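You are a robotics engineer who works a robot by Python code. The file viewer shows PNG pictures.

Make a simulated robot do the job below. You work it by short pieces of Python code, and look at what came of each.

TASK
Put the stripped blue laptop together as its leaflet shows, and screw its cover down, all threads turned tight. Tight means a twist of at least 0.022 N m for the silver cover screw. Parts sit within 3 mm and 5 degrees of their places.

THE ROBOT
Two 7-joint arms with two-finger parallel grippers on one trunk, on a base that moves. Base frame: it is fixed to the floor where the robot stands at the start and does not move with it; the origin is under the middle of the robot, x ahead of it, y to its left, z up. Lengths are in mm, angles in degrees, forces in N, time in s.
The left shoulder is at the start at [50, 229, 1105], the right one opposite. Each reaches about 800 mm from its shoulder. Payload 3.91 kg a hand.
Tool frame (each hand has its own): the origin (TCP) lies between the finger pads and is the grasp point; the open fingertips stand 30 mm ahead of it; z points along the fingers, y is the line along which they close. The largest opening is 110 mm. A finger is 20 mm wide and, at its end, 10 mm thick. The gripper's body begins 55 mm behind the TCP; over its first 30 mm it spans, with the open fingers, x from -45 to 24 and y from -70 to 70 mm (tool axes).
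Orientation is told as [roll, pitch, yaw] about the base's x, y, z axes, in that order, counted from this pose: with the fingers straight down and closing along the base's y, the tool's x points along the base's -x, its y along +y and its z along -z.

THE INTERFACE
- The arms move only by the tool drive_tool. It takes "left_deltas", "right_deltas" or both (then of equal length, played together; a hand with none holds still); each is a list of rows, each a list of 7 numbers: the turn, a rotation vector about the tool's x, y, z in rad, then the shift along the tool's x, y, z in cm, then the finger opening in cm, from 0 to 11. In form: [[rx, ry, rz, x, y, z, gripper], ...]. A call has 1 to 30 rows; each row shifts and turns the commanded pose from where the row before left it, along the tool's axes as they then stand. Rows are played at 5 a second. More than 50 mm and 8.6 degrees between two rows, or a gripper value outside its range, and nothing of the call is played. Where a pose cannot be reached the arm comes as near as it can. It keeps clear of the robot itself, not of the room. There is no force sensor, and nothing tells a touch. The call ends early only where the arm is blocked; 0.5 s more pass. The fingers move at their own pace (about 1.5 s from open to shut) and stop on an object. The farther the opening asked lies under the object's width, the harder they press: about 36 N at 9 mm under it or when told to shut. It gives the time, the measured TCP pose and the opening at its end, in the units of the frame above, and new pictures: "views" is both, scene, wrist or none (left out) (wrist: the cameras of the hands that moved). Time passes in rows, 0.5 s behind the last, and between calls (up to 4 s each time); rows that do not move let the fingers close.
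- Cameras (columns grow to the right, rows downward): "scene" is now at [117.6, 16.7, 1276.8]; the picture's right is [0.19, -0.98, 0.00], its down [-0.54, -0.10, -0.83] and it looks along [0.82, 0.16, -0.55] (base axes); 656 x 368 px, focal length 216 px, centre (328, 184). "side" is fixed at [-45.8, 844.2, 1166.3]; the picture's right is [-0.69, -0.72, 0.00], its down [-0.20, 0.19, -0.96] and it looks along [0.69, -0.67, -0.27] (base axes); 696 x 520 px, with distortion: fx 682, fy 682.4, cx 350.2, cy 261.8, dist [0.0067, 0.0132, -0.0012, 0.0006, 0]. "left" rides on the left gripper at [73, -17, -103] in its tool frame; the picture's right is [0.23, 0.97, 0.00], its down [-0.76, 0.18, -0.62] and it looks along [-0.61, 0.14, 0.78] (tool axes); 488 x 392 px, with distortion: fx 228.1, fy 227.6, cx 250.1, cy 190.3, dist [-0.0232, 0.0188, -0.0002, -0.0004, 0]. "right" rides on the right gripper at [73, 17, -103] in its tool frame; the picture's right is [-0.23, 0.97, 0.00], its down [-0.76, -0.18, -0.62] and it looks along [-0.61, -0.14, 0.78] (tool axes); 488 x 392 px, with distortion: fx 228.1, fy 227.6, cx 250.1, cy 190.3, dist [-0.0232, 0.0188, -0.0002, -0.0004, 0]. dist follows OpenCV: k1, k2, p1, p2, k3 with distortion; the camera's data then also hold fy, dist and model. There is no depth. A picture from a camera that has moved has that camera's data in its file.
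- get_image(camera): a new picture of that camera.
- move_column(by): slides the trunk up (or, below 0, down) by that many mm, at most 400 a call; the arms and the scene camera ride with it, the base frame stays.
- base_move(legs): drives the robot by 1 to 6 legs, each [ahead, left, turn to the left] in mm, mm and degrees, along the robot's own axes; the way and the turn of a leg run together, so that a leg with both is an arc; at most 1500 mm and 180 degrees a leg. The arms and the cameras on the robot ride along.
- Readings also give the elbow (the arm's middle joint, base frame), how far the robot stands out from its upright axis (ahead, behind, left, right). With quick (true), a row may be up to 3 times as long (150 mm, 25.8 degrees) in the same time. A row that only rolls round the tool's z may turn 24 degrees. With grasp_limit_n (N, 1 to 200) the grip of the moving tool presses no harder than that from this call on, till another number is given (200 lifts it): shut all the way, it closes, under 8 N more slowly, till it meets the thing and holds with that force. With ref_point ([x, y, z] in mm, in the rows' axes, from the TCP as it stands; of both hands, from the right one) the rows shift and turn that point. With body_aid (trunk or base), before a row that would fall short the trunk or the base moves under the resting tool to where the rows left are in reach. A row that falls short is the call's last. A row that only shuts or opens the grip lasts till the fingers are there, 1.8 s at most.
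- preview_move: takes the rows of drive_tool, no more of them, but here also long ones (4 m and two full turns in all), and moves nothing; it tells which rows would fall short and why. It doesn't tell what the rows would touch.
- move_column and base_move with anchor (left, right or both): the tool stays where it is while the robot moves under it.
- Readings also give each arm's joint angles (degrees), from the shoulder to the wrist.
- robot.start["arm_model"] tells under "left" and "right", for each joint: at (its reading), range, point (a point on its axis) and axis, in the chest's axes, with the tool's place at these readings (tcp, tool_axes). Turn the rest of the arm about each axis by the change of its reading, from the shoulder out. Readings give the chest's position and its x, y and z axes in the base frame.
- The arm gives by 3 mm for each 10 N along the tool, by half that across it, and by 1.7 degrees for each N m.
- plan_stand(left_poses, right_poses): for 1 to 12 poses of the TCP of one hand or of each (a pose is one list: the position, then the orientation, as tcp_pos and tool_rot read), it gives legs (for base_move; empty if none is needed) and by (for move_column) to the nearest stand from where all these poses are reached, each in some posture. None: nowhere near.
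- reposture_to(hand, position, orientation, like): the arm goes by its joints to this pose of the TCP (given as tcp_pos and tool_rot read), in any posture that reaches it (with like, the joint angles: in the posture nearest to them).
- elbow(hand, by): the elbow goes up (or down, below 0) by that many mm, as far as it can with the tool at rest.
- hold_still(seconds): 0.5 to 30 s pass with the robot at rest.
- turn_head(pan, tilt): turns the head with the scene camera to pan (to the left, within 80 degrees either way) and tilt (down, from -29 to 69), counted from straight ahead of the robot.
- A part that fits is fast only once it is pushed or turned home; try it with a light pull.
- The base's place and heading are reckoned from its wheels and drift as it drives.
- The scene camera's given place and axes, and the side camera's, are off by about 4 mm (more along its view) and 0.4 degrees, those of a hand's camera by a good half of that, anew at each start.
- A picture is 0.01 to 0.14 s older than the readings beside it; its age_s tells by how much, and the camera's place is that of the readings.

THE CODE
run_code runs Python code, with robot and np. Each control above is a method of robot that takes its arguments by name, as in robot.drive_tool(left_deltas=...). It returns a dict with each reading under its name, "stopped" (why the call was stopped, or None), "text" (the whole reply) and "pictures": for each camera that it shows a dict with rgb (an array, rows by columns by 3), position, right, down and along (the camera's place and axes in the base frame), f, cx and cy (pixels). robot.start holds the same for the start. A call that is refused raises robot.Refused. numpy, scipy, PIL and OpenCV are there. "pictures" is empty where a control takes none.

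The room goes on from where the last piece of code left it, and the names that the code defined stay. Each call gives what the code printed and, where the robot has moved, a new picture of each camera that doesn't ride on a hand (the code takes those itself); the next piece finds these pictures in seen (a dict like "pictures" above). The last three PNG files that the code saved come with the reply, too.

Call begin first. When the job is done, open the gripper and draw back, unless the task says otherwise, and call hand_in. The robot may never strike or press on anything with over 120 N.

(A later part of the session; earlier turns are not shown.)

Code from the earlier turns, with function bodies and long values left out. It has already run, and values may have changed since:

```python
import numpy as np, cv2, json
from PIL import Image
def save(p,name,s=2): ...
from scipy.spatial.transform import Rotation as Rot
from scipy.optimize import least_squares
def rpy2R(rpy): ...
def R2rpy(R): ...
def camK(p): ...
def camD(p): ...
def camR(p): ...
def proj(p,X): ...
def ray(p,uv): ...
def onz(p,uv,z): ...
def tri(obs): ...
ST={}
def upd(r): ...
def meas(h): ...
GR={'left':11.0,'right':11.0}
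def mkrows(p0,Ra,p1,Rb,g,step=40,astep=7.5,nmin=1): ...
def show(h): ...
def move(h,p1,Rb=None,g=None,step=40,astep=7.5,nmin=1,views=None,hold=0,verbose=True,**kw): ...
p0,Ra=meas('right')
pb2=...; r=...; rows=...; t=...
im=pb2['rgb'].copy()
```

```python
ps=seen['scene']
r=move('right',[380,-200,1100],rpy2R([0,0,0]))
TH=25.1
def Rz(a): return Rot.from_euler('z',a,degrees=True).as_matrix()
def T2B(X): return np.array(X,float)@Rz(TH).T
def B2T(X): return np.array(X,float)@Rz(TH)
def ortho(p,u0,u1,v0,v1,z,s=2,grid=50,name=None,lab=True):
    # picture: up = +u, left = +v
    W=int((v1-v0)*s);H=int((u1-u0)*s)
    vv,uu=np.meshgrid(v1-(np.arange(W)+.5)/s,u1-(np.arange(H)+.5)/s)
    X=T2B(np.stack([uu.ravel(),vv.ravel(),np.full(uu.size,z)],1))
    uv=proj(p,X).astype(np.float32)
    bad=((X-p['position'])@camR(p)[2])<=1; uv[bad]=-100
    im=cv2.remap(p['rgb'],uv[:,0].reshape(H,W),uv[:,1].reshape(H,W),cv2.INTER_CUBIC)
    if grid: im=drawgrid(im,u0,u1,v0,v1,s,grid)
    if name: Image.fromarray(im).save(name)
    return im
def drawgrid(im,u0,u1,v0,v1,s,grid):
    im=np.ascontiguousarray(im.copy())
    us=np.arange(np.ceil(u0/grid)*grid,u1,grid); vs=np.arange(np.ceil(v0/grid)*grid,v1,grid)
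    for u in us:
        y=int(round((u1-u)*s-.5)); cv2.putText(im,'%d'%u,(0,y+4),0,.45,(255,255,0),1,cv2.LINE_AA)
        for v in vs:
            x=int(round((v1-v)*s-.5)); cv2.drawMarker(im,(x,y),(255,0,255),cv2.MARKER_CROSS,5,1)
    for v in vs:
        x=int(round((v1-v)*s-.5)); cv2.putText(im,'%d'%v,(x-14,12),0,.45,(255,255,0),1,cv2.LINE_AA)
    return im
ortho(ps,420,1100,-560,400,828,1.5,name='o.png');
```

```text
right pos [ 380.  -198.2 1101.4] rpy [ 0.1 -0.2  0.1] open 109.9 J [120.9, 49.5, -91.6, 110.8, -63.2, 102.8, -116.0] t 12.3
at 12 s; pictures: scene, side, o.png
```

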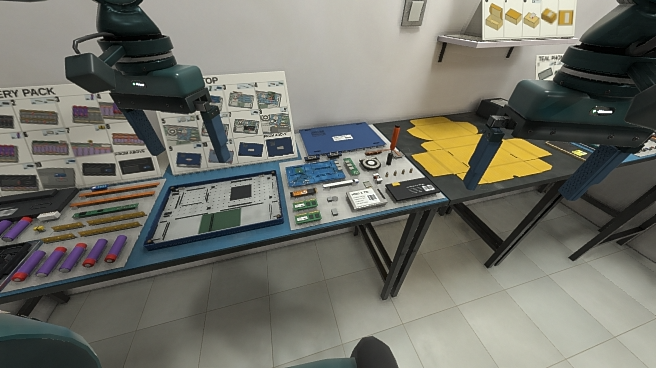

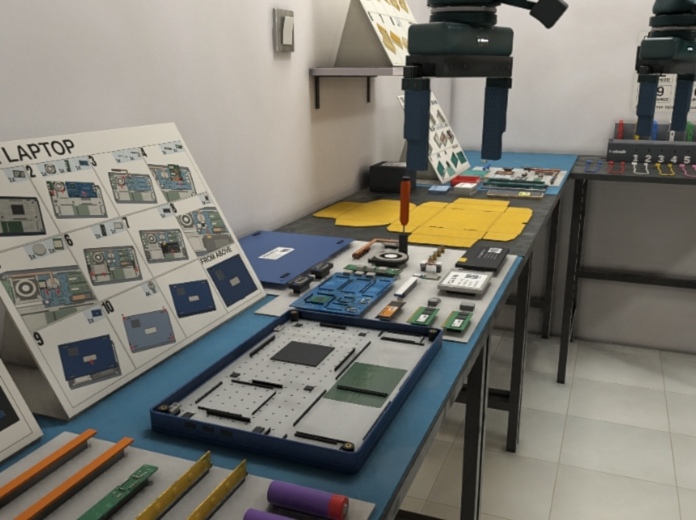

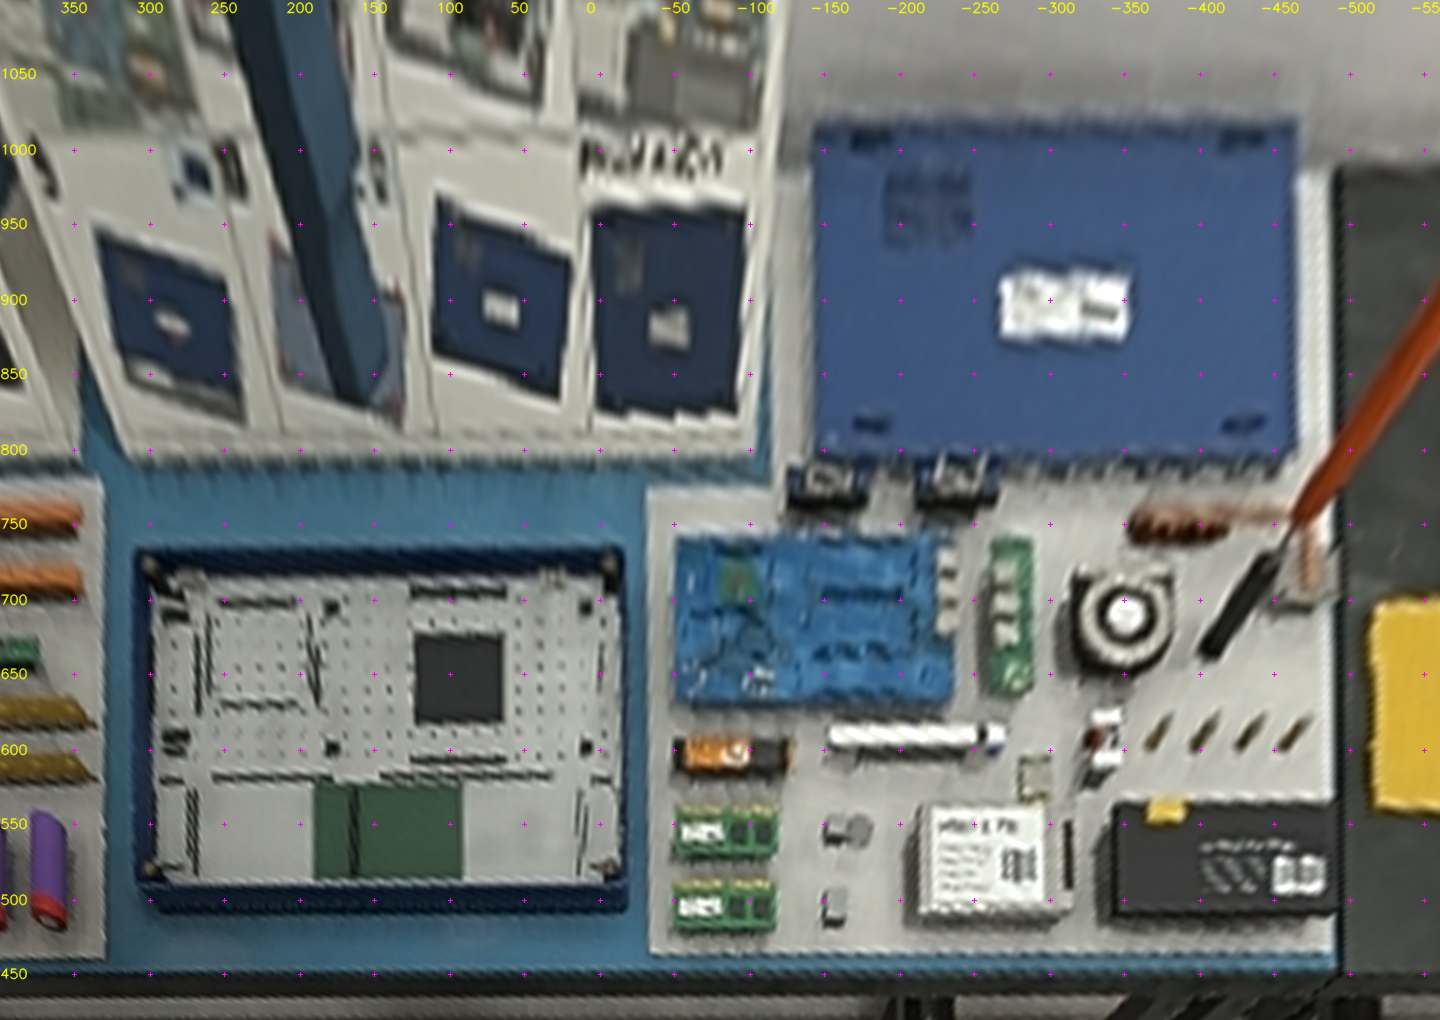

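```python
AM=robot.start['arm_model']
def rodr(a,t):
    K=np.array([[0,-a[2],a[1]],[a[2],0,-a[0]],[-a[1],a[0],0]]); return np.eye(3)+np.sin(t)*K+(1-np.cos(t))*K@K
def fk(h,q,full=False):
    m=AM[h]; R=np.eye(3); t=np.zeros(3); pts=[];axs=[]
    for i in range(7):
        a=np.array(m['axis'][i]); a=a/np.linalg.norm(a); p=np.array(m['point'][i])
        pts.append(R@p+t); axs.append(R@a)
        Ri=rodr(a,np.radians(q[i]-m['at'][i])); t=R@(p-Ri@p)+t; R=R@Ri
    pos=R@np.array(m['tcp'])+t; RR=R@np.array(m['tool_axes']).T
    return (pos,RR,np.array(pts),np.array(axs)) if full else (pos,RR)
def chest(): return np.array(ST['chest position']),np.array(ST['chest axes']).T
for h in('left','right'):
    c,C=chest(); p,R=fk(h,ST[h+'_joint angles']); print(c+C@p,R2rpy(C@R),meas(h)[0],ST[h+'_tool_rot'])
def ik(h,p,R,q0,w=0.002):
    rg=np.array(AM[h]['range']); q0=np.clip(np.array(q0,float),rg[:,0]+3.1,rg[:,1]-3.1)
    def f(q):
        a,B=fk(h,q); return np.r_[a-p,200*Rot.from_matrix(B@R.T).as_rotvec(),w*(q-q0)]
    s=least_squares(f,q0,bounds=(rg[:,0]+3,rg[:,1]-3),max_nfev=60)
    return s.x,np.linalg.norm(s.fun[:6])
q0=ST['right_joint angles']
for ub,vb,zc in [(250,150,1105),(280,150,1105),(280,150,1180)]:
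    print(ub,vb,zc)
    for u,v in [(510,284),(705,284),(650,230),(510,-11),(705,-11),(500,-80),(530,-410),(600,-450),(750,-410),(790,-300)]:
        out=[]
        for yaw in (-90,0,90):
            q,e=ik('right',np.array([u-ub,v-vb,865-zc]),rpy2R([0,0,yaw]),q0); out.append(round(e,1))
            if yaw==0: qq=q
        print('  ',u,v,out,qq.round(0),fk('right',qq,True)[2][3].round(0))
```

```text
[ 382.36  289.05 1100.66] [ 0.29 -0.08 -0.05] [ 381.5  288.6 1100.1] [0.2, -0.1, 0.0]
[ 379.87 -197.9  1101.45] [ 0.07 -0.19  0.09] [ 380.  -198.2 1101.4] [0.1, -0.2, 0.1]
250 150 1105
   510 284 [np.float64(0.0), np.float64(0.0), np.float64(0.0)] [  95.  -12. -102.  100.  -87.   76.  -69.] [ 348. -144.   23.]
   705 284 [np.float64(0.0), np.float64(0.0), np.float64(61.8)] [  93.  -13. -104.   61.  -80.   78. -107.] [ 348. -141.    8.]
   650 230 [np.float64(0.0), np.float64(0.0), np.float64(34.5)] [  96.   -0. -106.   87.  -83.   75.  -94.] [ 359. -208.   26.]
   510 -11 [np.float64(11.1), np.float64(11.1), np.float64(16.5)] [ 119.   38. -134.  141.  -91.   58.  -86.] [ 278. -409.  111.]
   705 -11 [np.float64(0.0), np.float64(0.0), np.float64(71.9)] [  95.   39. -106.  102.  -89.   77. -118.] [ 301. -411.   17.]
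   500 -80 [np.float64(25.8), np.float64(25.8), np.float64(54.8)] [ 126.   56. -144.  141.  -90.   62. -106.] [ 207. -480.   93.]
   530 -410 [np.float64(0.0), np.float64(27.8), np.float64(225.8)] [  44.  107.  -65.  110.  -90.   68. -169.] [   4. -530.   60.]
   600 -450 [np.float64(0.0), np.float64(43.5), np.float64(230.1)] [   6.  100.  -26.   95.  -90.   69. -169.] [  63. -536.   45.]
   750 -410 [np.float64(0.0), np.float64(42.6), np.float64(156.5)] [  96.   67. -110.   70.  -90.   75. -169.] [ 187. -508.    9.]
   790 -300 [np.float64(0.0), np.float64(6.4), np.float64(176.9)] [  86.   56.  -94.   66.  -90.   83. -169.] [ 239. -475.  -13.]
280 150 1105
   510 284 [np.float64(0.0), np.float64(0.0), np.float64(0.0)] [  95.  -14. -102.  104.  -88.   76.  -63.] [ 345. -134.   23.]
   705 284 [np.float64(0.0), np.float64(0.0), np.float64(48.7)] [  93.  -11. -104.   69.  -82.   77. -101.] [ 350. -150.   13.]
   650 230 [np.float64(0.0), np.float64(0.0), np.float64(21.1)] [  96.    0. -105.   93.  -85.   75.  -88.] [ 359. -210.   28.]
   510 -11 [np.float64(31.2), np.float64(31.2), np.float64(33.2)] [ 129.   24. -144.  141.  -82.   43.  -87.] [ 284. -347.  167.]
   705 -11 [np.float64(0.0), np.float64(0.0), np.float64(61.8)] [  95.   42. -106.  110.  -90.   77. -113.] [ 293. -422.   17.]
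   500 -80 [np.float64(47.0), np.float64(47.0), np.float64(68.0)] [ 124.   56. -144.  141.  -87.   63. -107.] [ 210. -480.   88.]
   530 -410 [np.float64(0.0), np.float64(30.2), np.float64(13.6)] [  44.  113.  -69.  114.  -90.   64. -169.] [ -16. -522.   79.]
   600 -450 [np.float64(0.0), np.float64(43.4), np.float64(235.1)] [  24.  103.  -46.   99.  -90.   67. -169.] [  40. -534.   56.]
   750 -410 [np.float64(0.0), np.float64(36.8), np.float64(159.5)] [ 100.   72. -113.   76.  -90.   76. -169.] [ 163. -518.   11.]
   790 -300 [np.float64(0.0), np.float64(0.0), np.float64(175.5)] [  95.   61. -108.   73.  -84.   78. -168.] [ 218. -490.    9.]
280 150 1180
   510 284 [np.float64(0.0), np.float64(0.0), np.float64(0.0)] [  82.  -14. -108.  100. -101.   76.  -63.] [ 342. -134.  -48.]
   705 284 [np.float64(0.0), np.float64(0.0), np.float64(46.3)] [  82.  -12. -105.   65.  -91.   75. -102.] [ 346. -145.  -45.]
   650 230 [np.float64(0.0), np.float64(0.0), np.float64(18.5)] [  87.   -1. -109.   89.  -93.   71.  -88.] [ 359. -203.  -25.]
   510 -11 [np.float64(9.4), np.float64(9.4), np.float64(9.4)] [  93.   42. -128.  141. -116.   66.  -76.] [ 292. -423.    1.]
   705 -11 [np.float64(0.0), np.float64(0.0), np.float64(49.1)] [  87.   40. -110.  106.  -98.   70. -112.] [ 300. -413.  -19.]
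   500 -80 [np.float64(23.8), np.float64(23.8), np.float64(32.4)] [ 104.   56. -144.  141. -115.   59.  -93.] [ 230. -480.   30.]
   530 -410 [np.float64(0.0), np.float64(21.4), np.float64(191.8)] [  16.  109.  -60.  109.  -90.   45. -169.] [  36. -528.   84.]
   600 -450 [np.float64(0.0), np.float64(37.8), np.float64(135.3)] [  -8.  102.  -29.   95.  -90.   52. -169.] [  75. -535.   50.]
   750 -410 [np.float64(0.0), np.float64(36.6), np.float64(134.3)] [  89.   69. -114.   72.  -90.   65. -169.] [ 178. -512.   -9.]
   790 -300 [np.float64(0.0), np.float64(0.7), np.float64(151.6)] [  79.   59.  -96.   69.  -90.   73. -169.] [ 224. -484.  -37.]
at 12 s; pictures: none, as the robot has not moved
```

```python
r=upd(robot.move_column(by=60)); print(r['stopped'])
tb=T2B([225,140,0]); print(tb)
r=upd(robot.base_move(legs=[[0,0,25.3]])); print(r['stopped'],r['robot x, y, heading'])
x,y,hd=ST['robot x, y, heading']; d=Rz(hd).T@(tb-np.array([x,y,0]))
r=upd(robot.base_move(legs=[[float(d[0]),float(d[1]),TH-hd]])); print(r['text'])
r=upd(robot.turn_head(pan=-10,tilt=45))
```

```text
None
[144.37 222.22   0.  ]
None [-3.7, -0.6, 26.2]
time: 17.4
left_tcp_pos: [373.7, 645.1, 1160.9]
left_tool_rot: [0.2, 0.0, 25.1]
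left_opening: 110.1
left_joint angles: [-21.3, 128.3, 38.6, 109.7, 126.7, -88.2, 39.0]
left_elbow: [77.0, 702.5, 1347.1]
right_tcp_pos: [576.6, 204.4, 1160.3]
right_tool_rot: [0.0, 0.0, 25.1]
right_opening: 109.9
right_joint angles: [120.7, 49.7, -91.7, 111.1, -63.3, 102.6, -115.9]
right_elbow: [556.7, -87.2, 1275.7]
trunk travel left (down, up): [-386.0, 117.0]
robot x, y, heading: [149.2, 224.4, 25.1]
stands out: [430.0, 295.0, 539.0, 513.0]
chest position: [148.8, 223.4, 1165.7]
chest axes: [[0.9061, 0.4231, -0.0003], [-0.4231, 0.9061, -0.0003], [0.0002, 0.0004, 1.0]]
head pan, tilt: [10.0, 40.0]
at 19 s; pictures: scene, side
```

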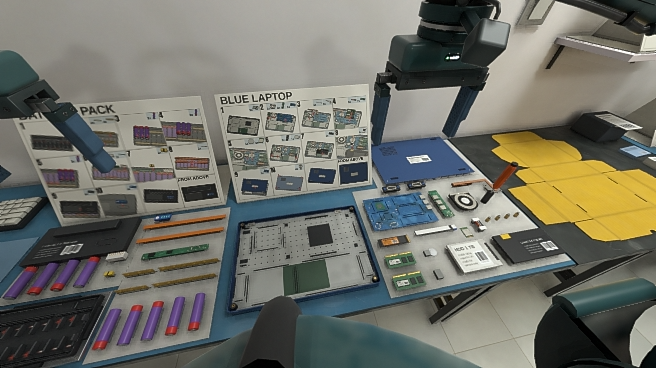

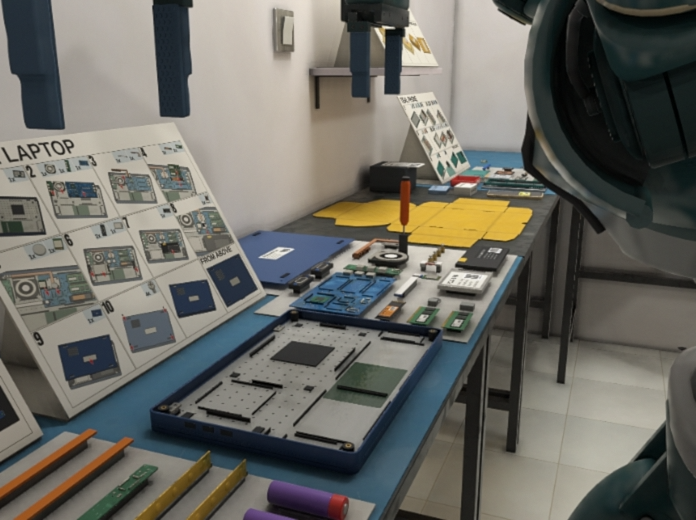

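```python
RT=Rz(TH)
def RTt(rpy): return RT@rpy2R(rpy)
def measT(h):
    p,R=meas(h); return B2T(p),R2rpy(RT.T@R)
def show(h):
    p,a=measT(h); print(h,'T',p.round(1),'rpy',a.round(1),'open',ST[h+'_opening'],'J',np.round(ST[h+'_joint angles']).astype(int),'t',ST['time'])
def mv(h,pT,rpy=None,check=True,**kw):
    Rb=None if rpy is None else (RTt(rpy) if np.ndim(rpy)==1 else RT@rpy)
    if check:
        p0,Ra=meas(h); rows=mkrows(p0,Ra,T2B(pT),Ra if Rb is None else Rb,GR[h],50,8.5)
        t=robot.preview_move(**{h+'_deltas':rows[:30]})['text']
        if not t.startswith('every'): raise RuntimeError(t)
    return move(h,T2B(pT),Rb,**kw)
def pic(h): return robot.get_image(camera=h)['pictures'][h]
LO=np.array([797,0,825.]); LS=np.array([0.496,0,0.868]); LN=np.array([-0.868,0,0.496])
def leafrect(p,v0,v1,s0,s1,s=8,off=0):
    W=int((v1-v0)*s);H=int((s1-s0)*s)
    vv,ss=np.meshgrid(v1-(np.arange(W)+.5)/s,s1-(np.arange(H)+.5)/s)
    X=LO+ss.ravel()[:,None]*LS+vv.ravel()[:,None]*np.array([0,1,0])+off*LN
    uv=proj(p,T2B(X)).astype(np.float32)
    return cv2.remap(p['rgb'],uv[:,0].reshape(H,W),uv[:,1].reshape(H,W),cv2.INTER_LANCZOS4)
def leafpose(v,s,d=55,pitch=-62):
    R=rpy2R([0,pitch,0]); X=LO+s*LS+np.array([0,v,0])
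    return X-R@np.array([42,17,d]),[0,pitch,0]
pp,rp=leafpose(105,170,130)
print(pp)
r=mv('right',pp,rp,hold=2)
p=pic('right'); save(p['rgb'][::-1,::-1],'r.png',3)
Image.fromarray(leafrect(p,-120,330,-10,310,3)).save('o.png')
```

```text
[ 786.25   88.   1070.68]
right T [ 785.3   87.9 1070.9] rpy [ -0.1 -62.2   0. ] open 109.9 J [ 105   24 -108  110 -145   77  -79] t 21.2
at 21 s; pictures: scene, side, r.png, o.png
```

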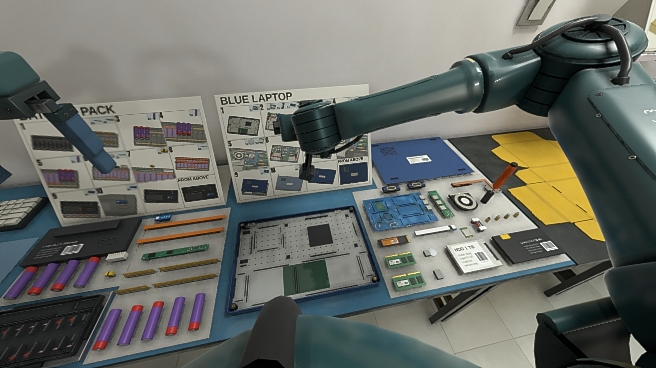

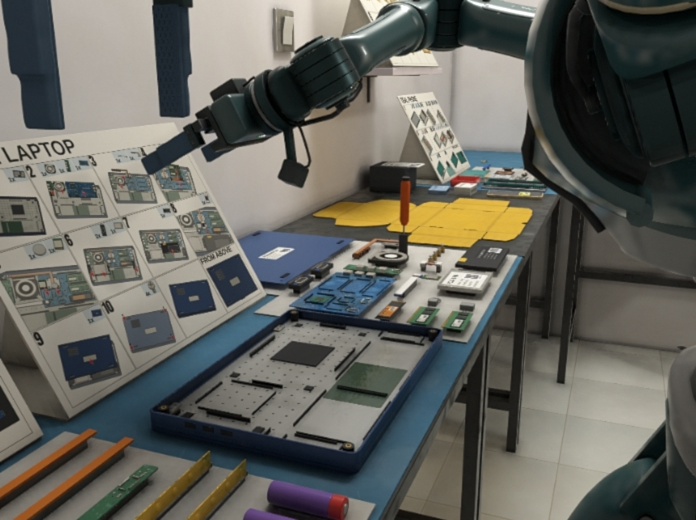

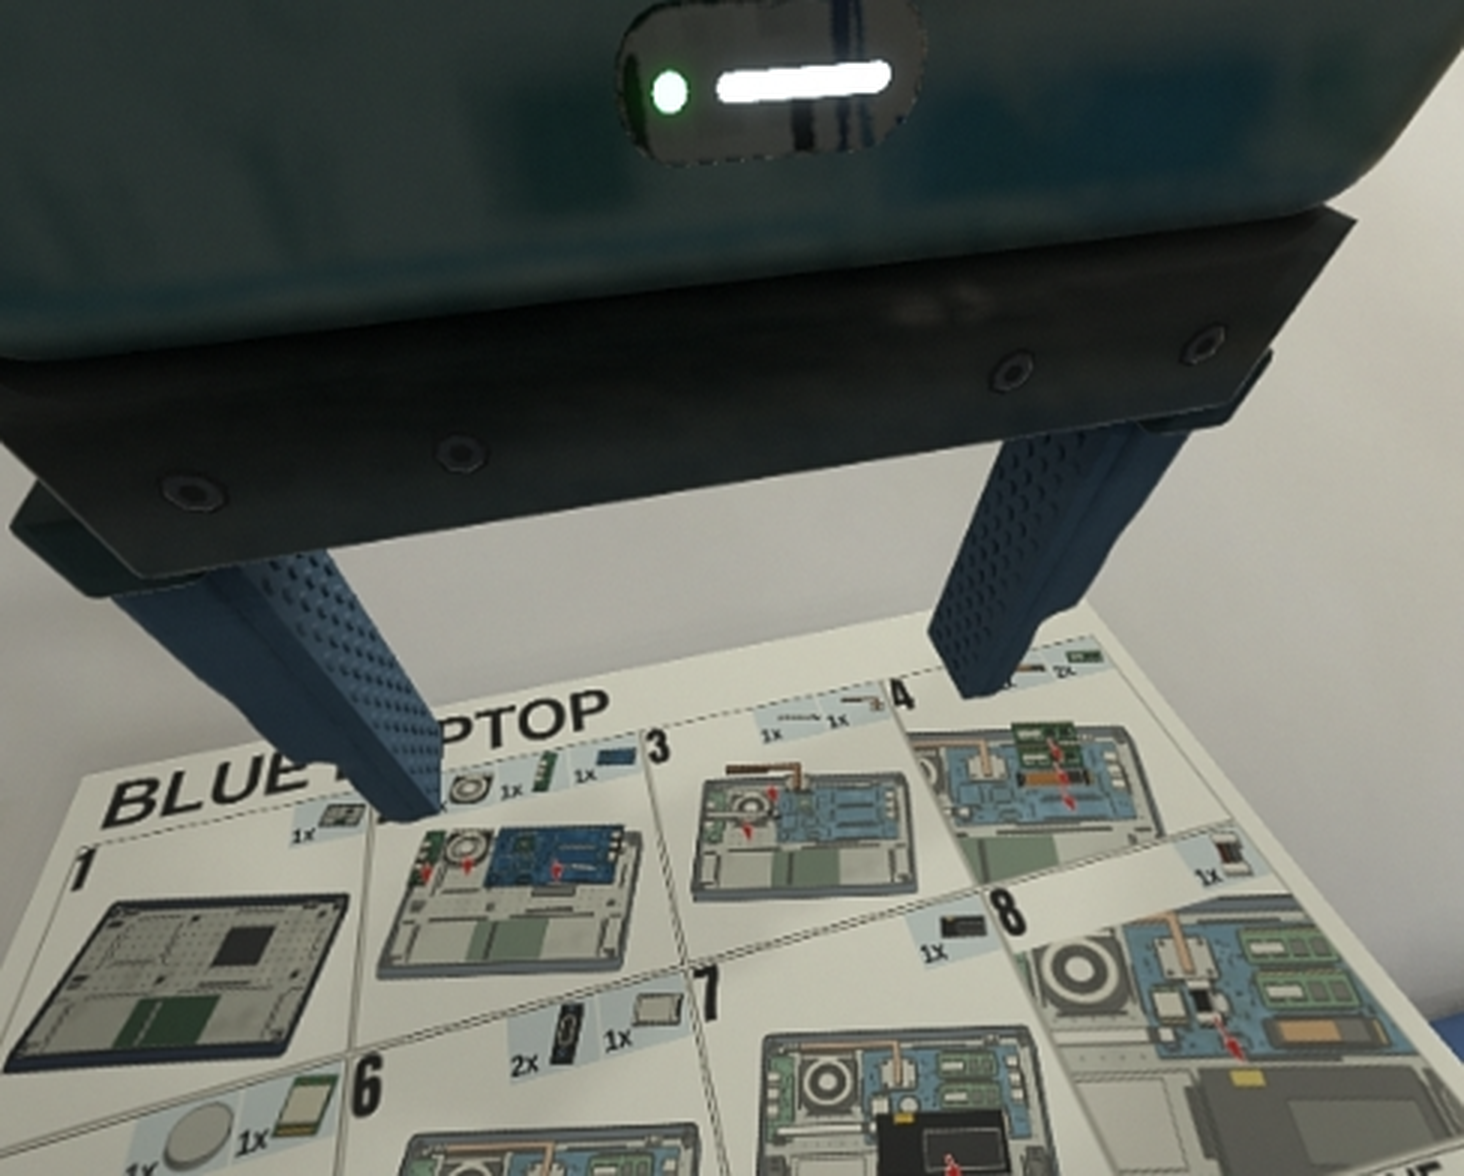

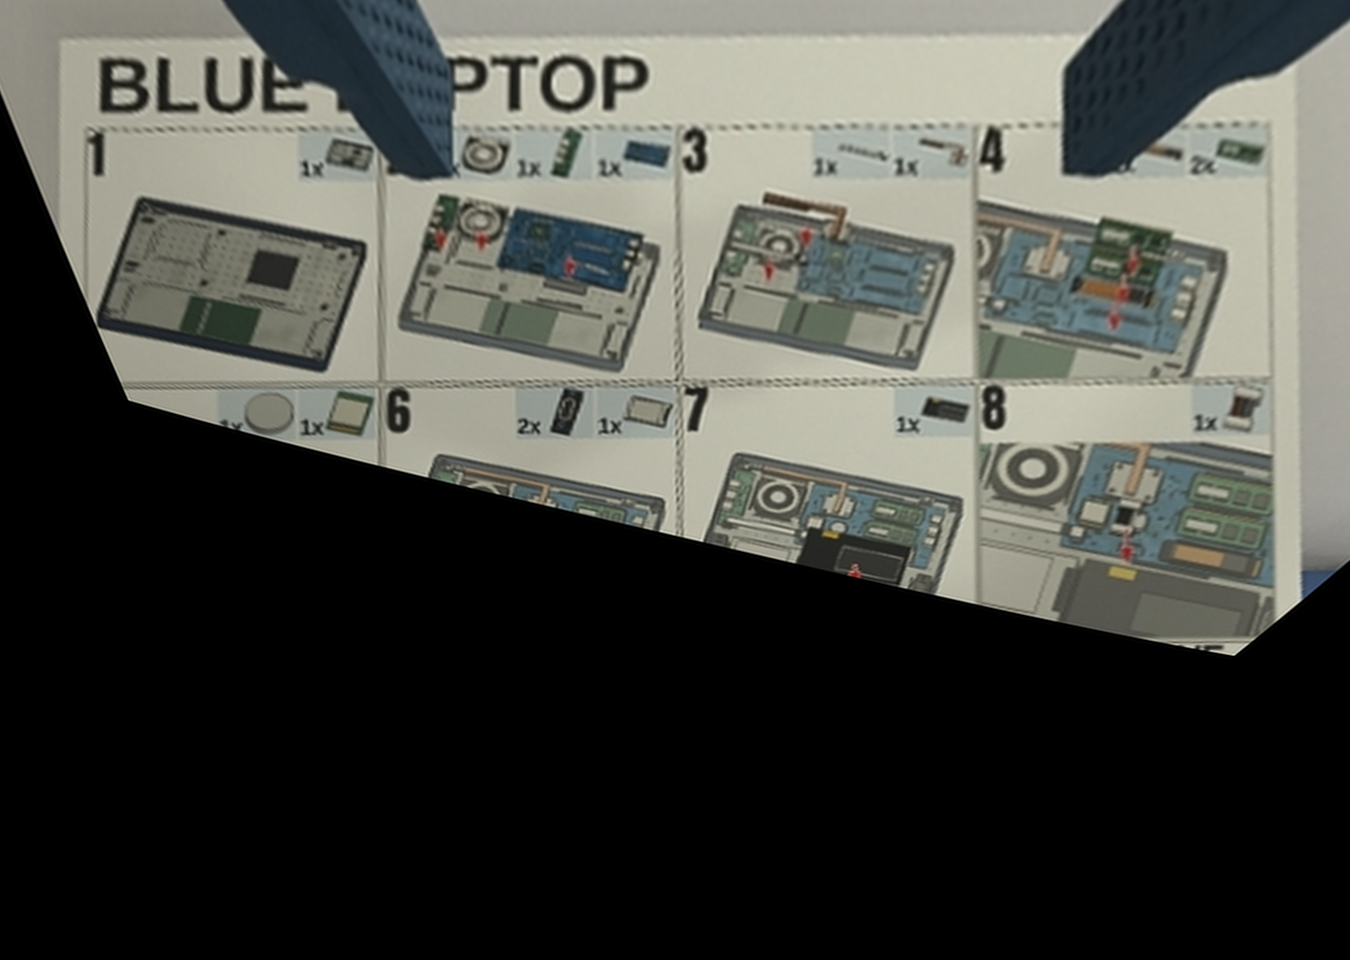

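```python
LEAF={}
def fuse(ims):
    ref=cv2.cvtColor(ims[0],cv2.COLOR_RGB2GRAY).astype(np.float32); acc=ims[0].astype(np.float32); n=1
    for im in ims[1:]:
        g=cv2.cvtColor(im,cv2.COLOR_RGB2GRAY).astype(np.float32); M=np.eye(2,3,dtype=np.float32)
        try:
            mask=cv2.erode((g>0).astype(np.uint8),np.ones((15,15),np.uint8))
            cv2.findTransformECC(ref,g,M,cv2.MOTION_AFFINE,(3,60,1e-5),mask,5)
            acc+=cv2.warpAffine(im,M,im.shape[1::-1],flags=cv2.INTER_LINEAR+cv2.WARP_INVERSE_MAP,borderMode=cv2.BORDER_REPLICATE); n+=1
        except cv2.error: pass
    return acc/n
def sharp(a,sig=4,k=1.2):
    a=a.astype(np.float32); return np.clip(a+k*(a-cv2.GaussianBlur(a,(0,0),sig)),0,255).astype(np.uint8)
def panel(i,n=4):
    c=(i-1)%4; rw=(i-1)//4; v=252-99*c; s=224-86*rw
    ps=[]
    for k in range(n):
        pp,rp=leafpose(v+[0,1.3,-.8,2.1][k]+6,s-14+[0,-.9,-1.6,.6][k],52,-64)
        mv('right',pp,rp,hold=1,verbose=False); ps.append(pic('right'))
    LEAF[i]=ps
    f=fuse([leafrect(p,v-52,v+52,s-42,s+45,12,-3) for p in ps])
    Image.fromarray(sharp(f*1.25,6,1.2)).save('p%d.png'%i)
for i in (2,3,4): panel(i)
show('right')
```

```text
right T [ 873.1  -55.6 1069.5] rpy [  0.2 -64.2  -0.1] open 109.9 J [ 104   42 -112  100 -149   53  -92] t 29.8
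at 30 s; pictures: scene, side, p2.png, p3.png, p4.png
```

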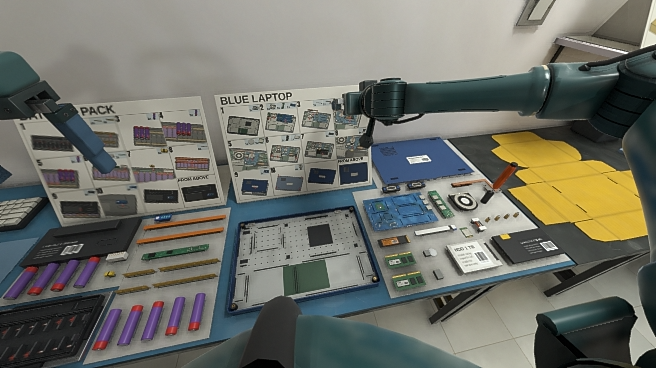

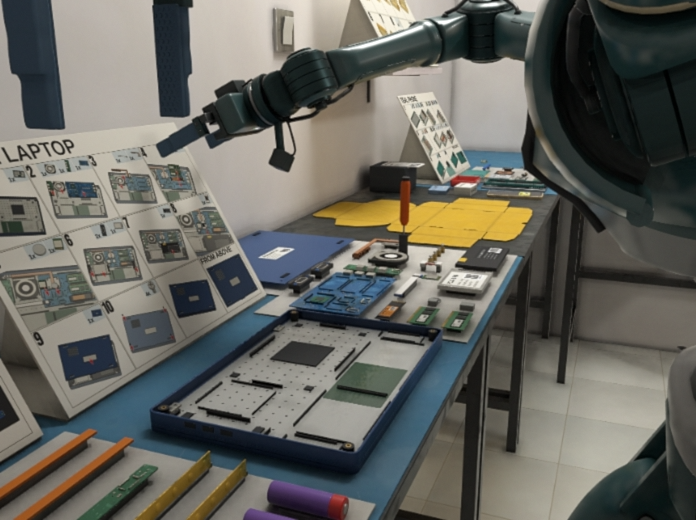

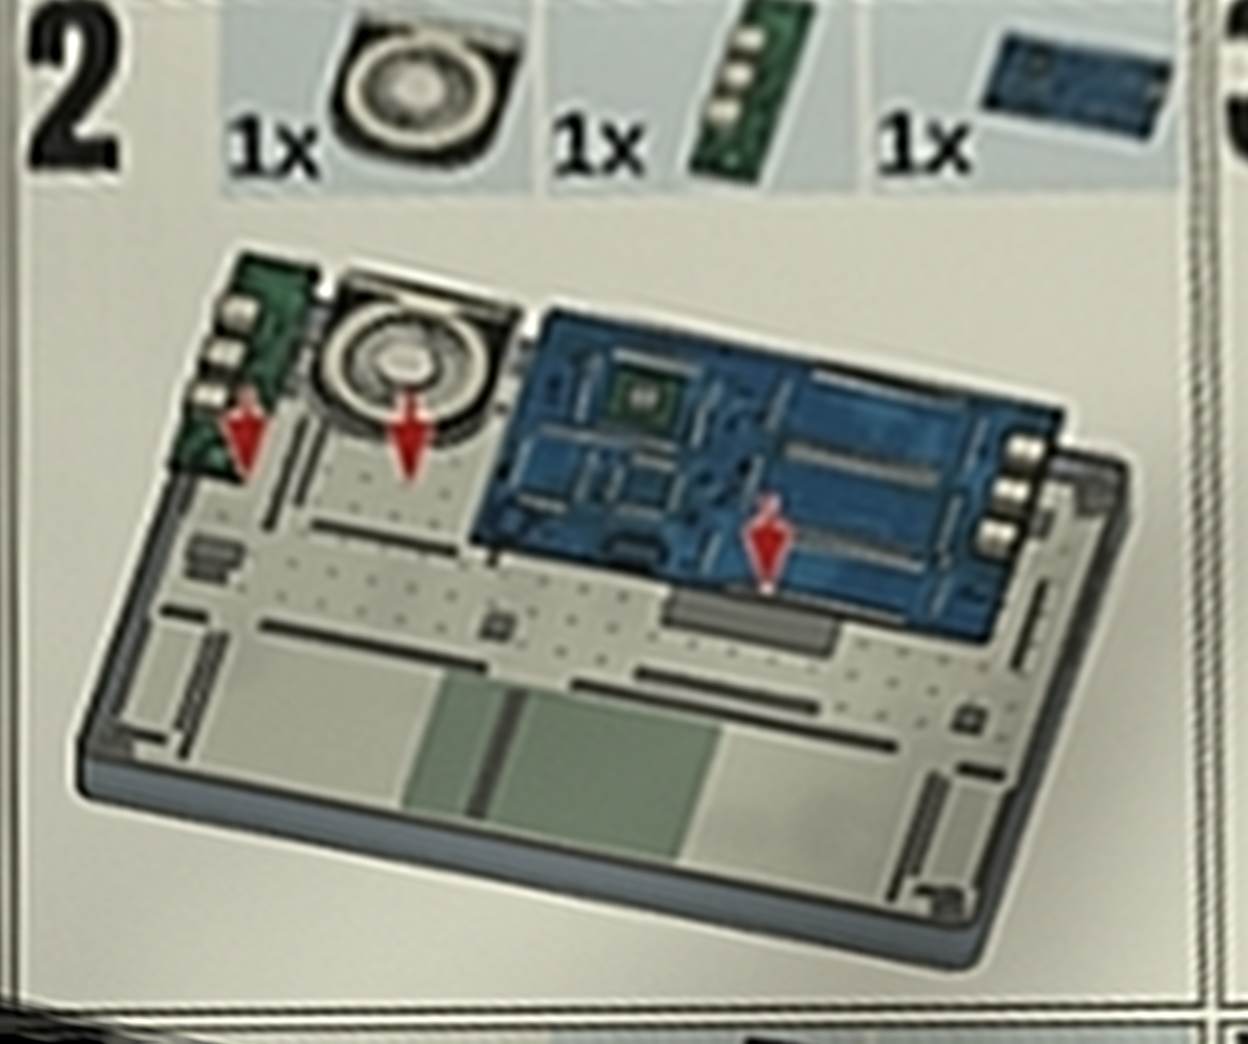

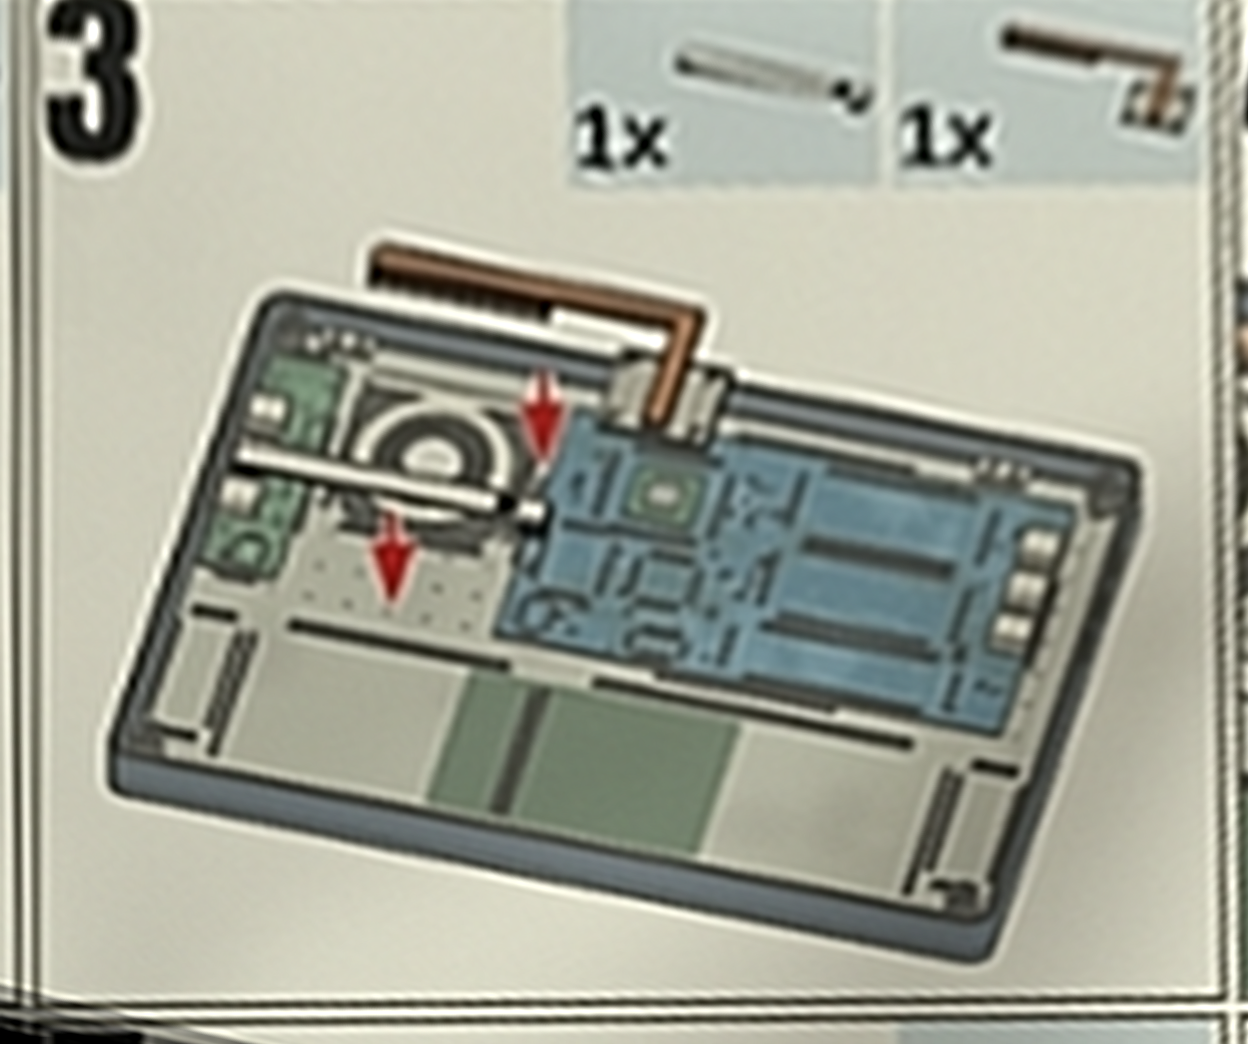

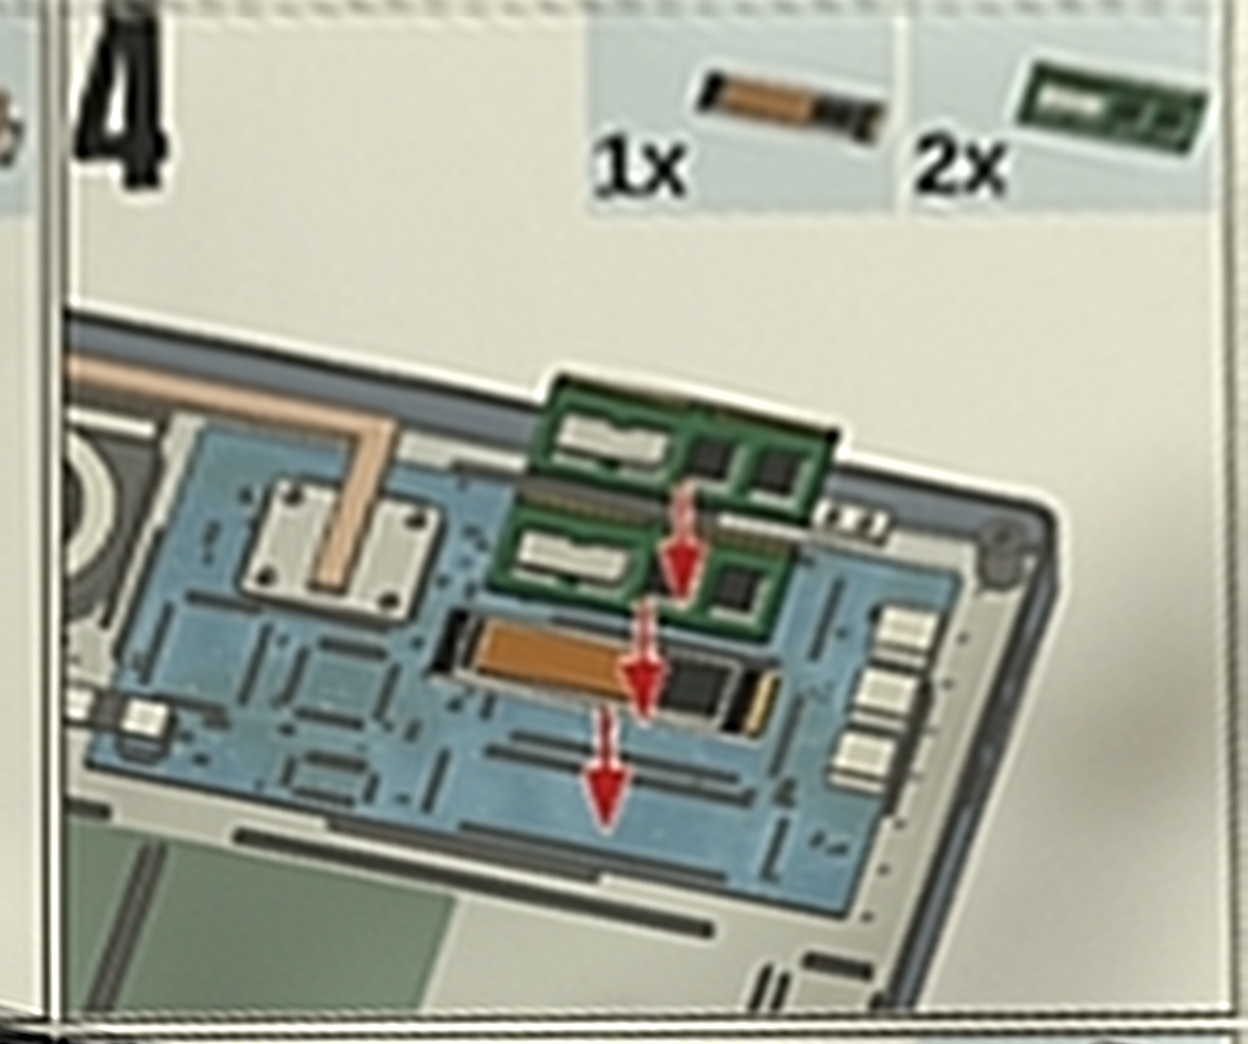

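```python
for i in (8,7,6): panel(i)
show('right')
```

```text
right T [827.1 144.8 993.9] rpy [ -0.2 -63.7  -0.1] open 109.9 J [  92   11 -108   92 -156   74  -78] t 38.3
at 38 s; pictures: scene, side, p8.png, p7.png, p6.png
```

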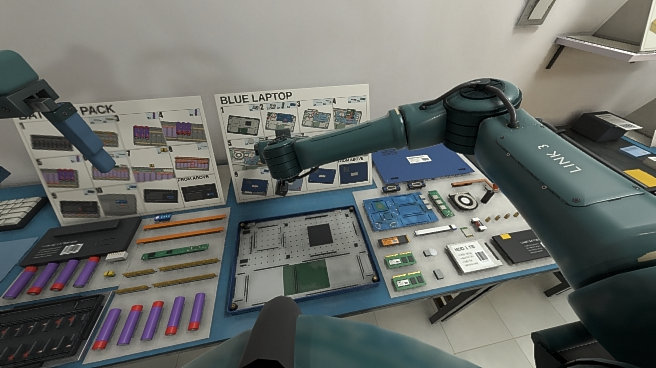

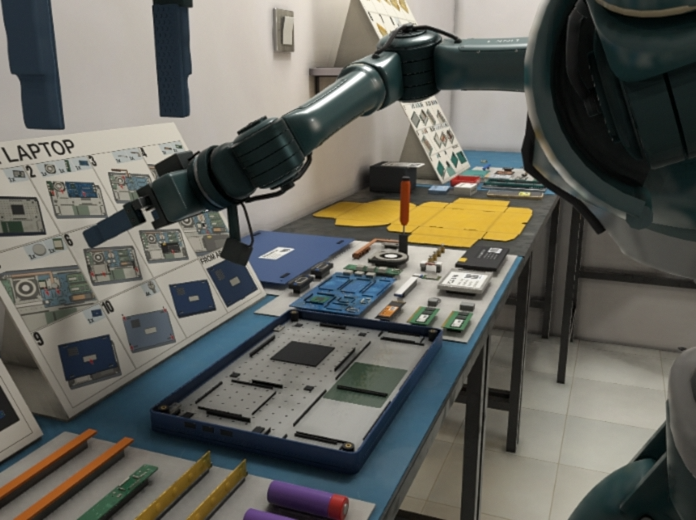

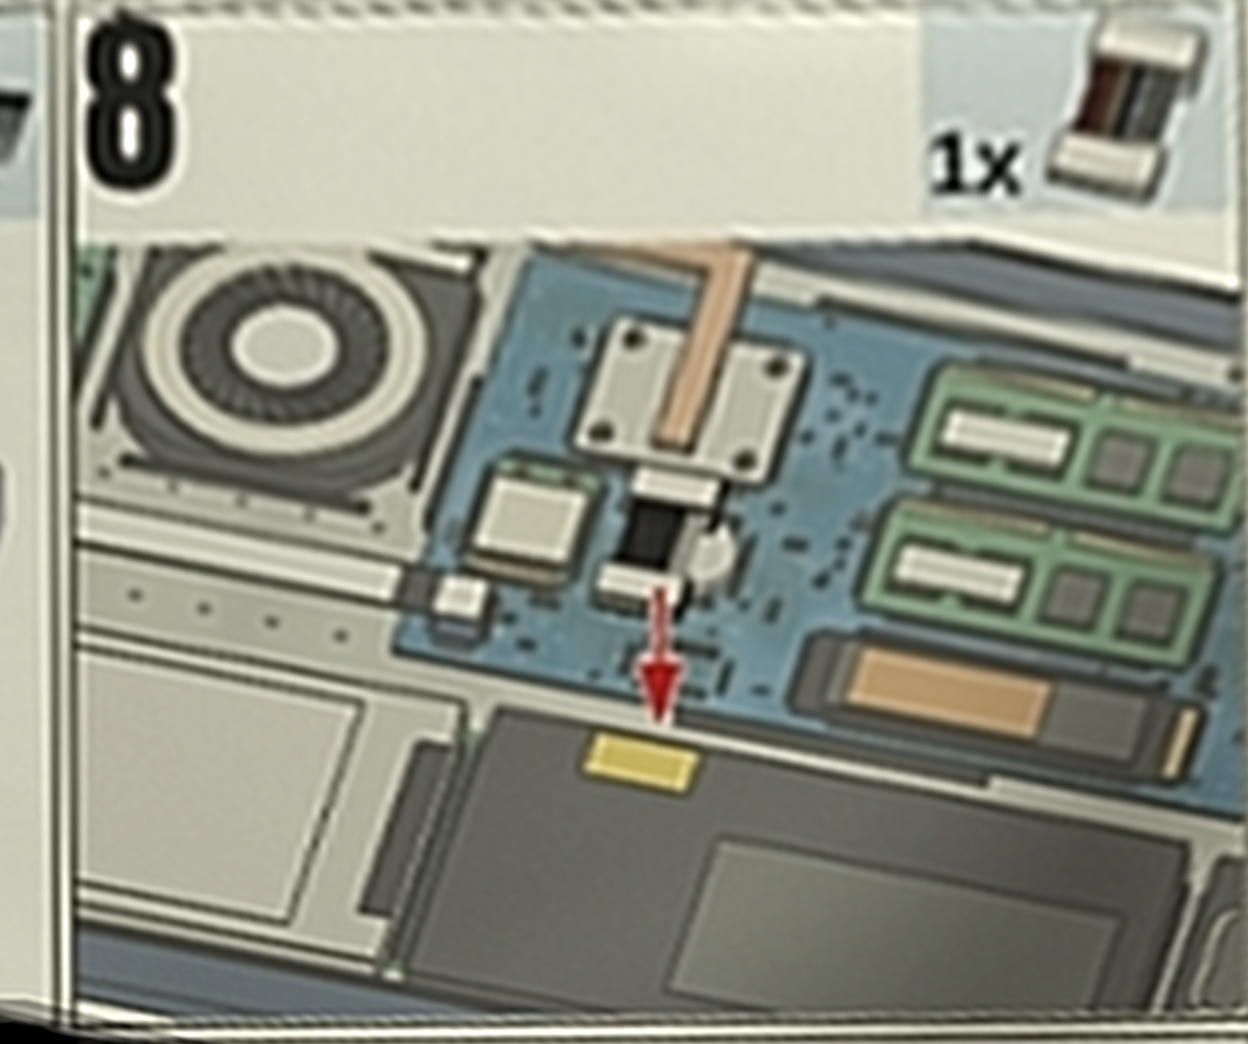

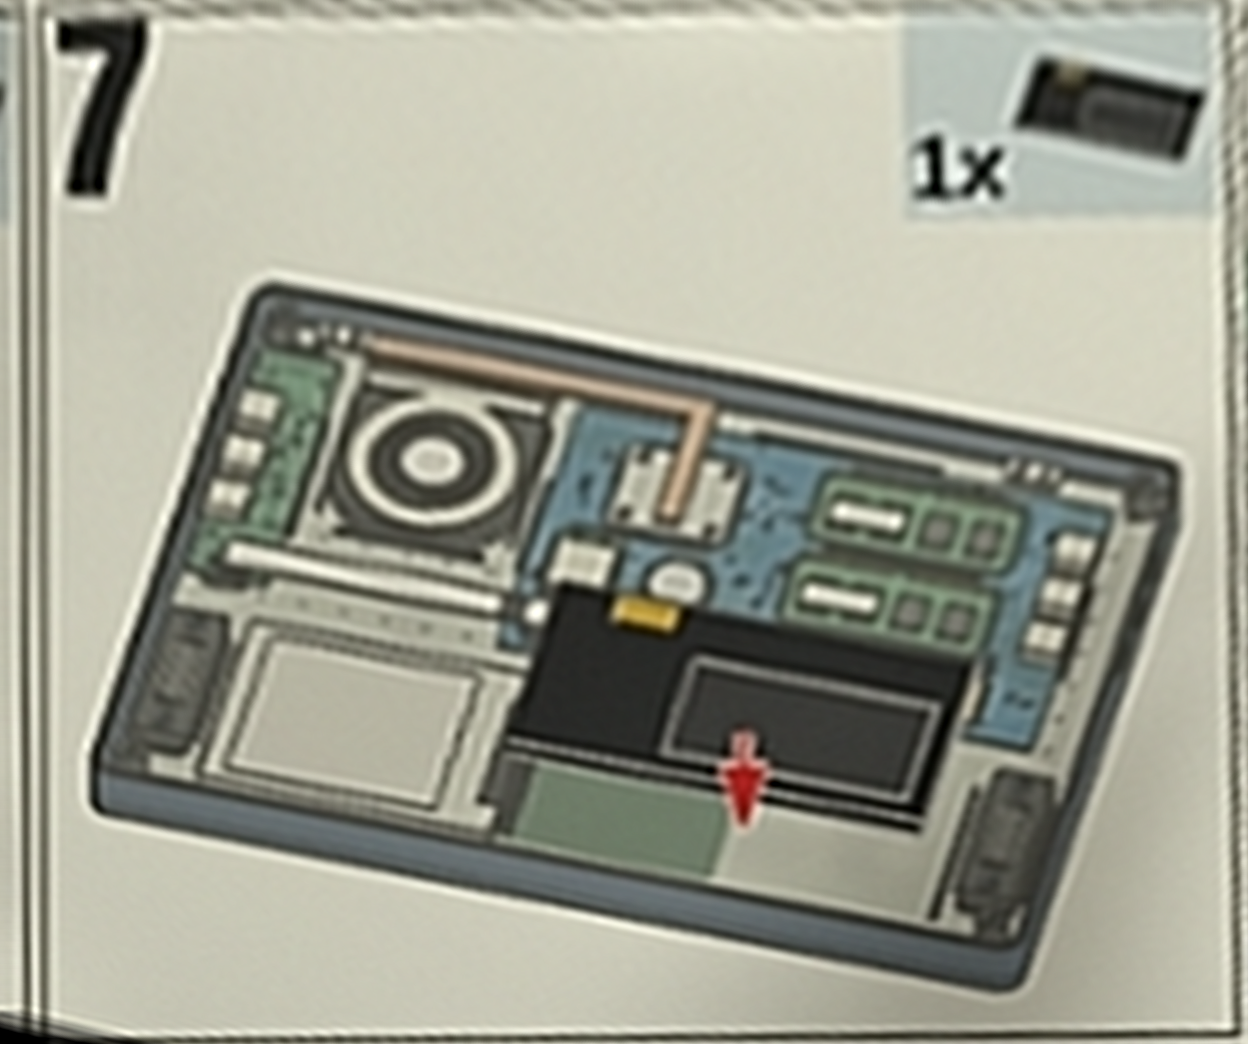

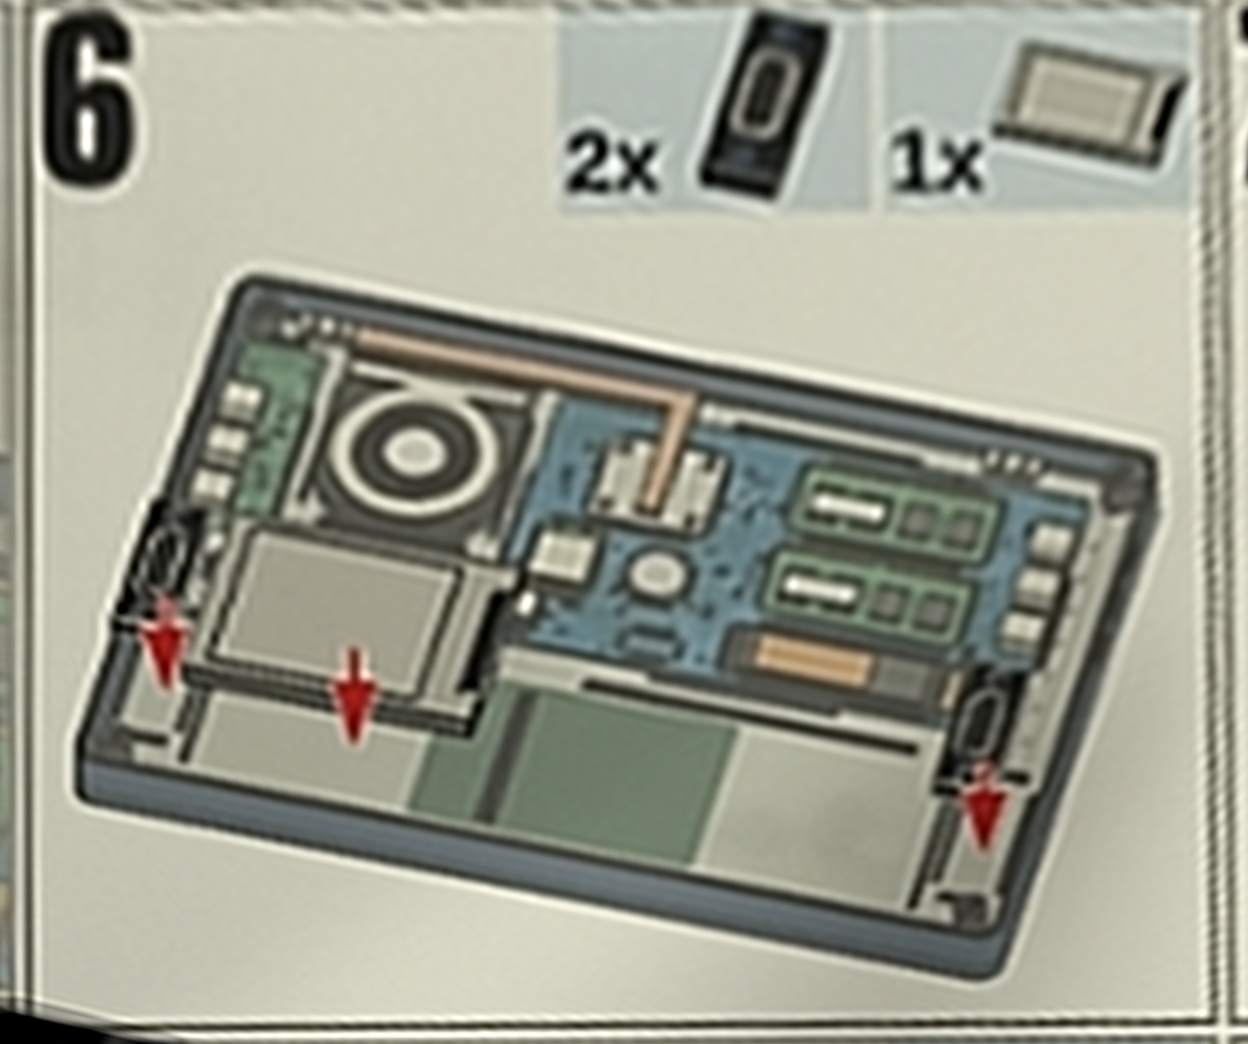

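```python
for i in (5,9,10): panel(i)
show('right')
```

```text
right T [788.6 144.  917.4] rpy [  0.8 -64.2  -0.5] open 109.9 J [  90    7 -122   94 -161   75  -61] t 47.2
at 47 s; pictures: scene, side, p5.png, p9.png, p10.png
```

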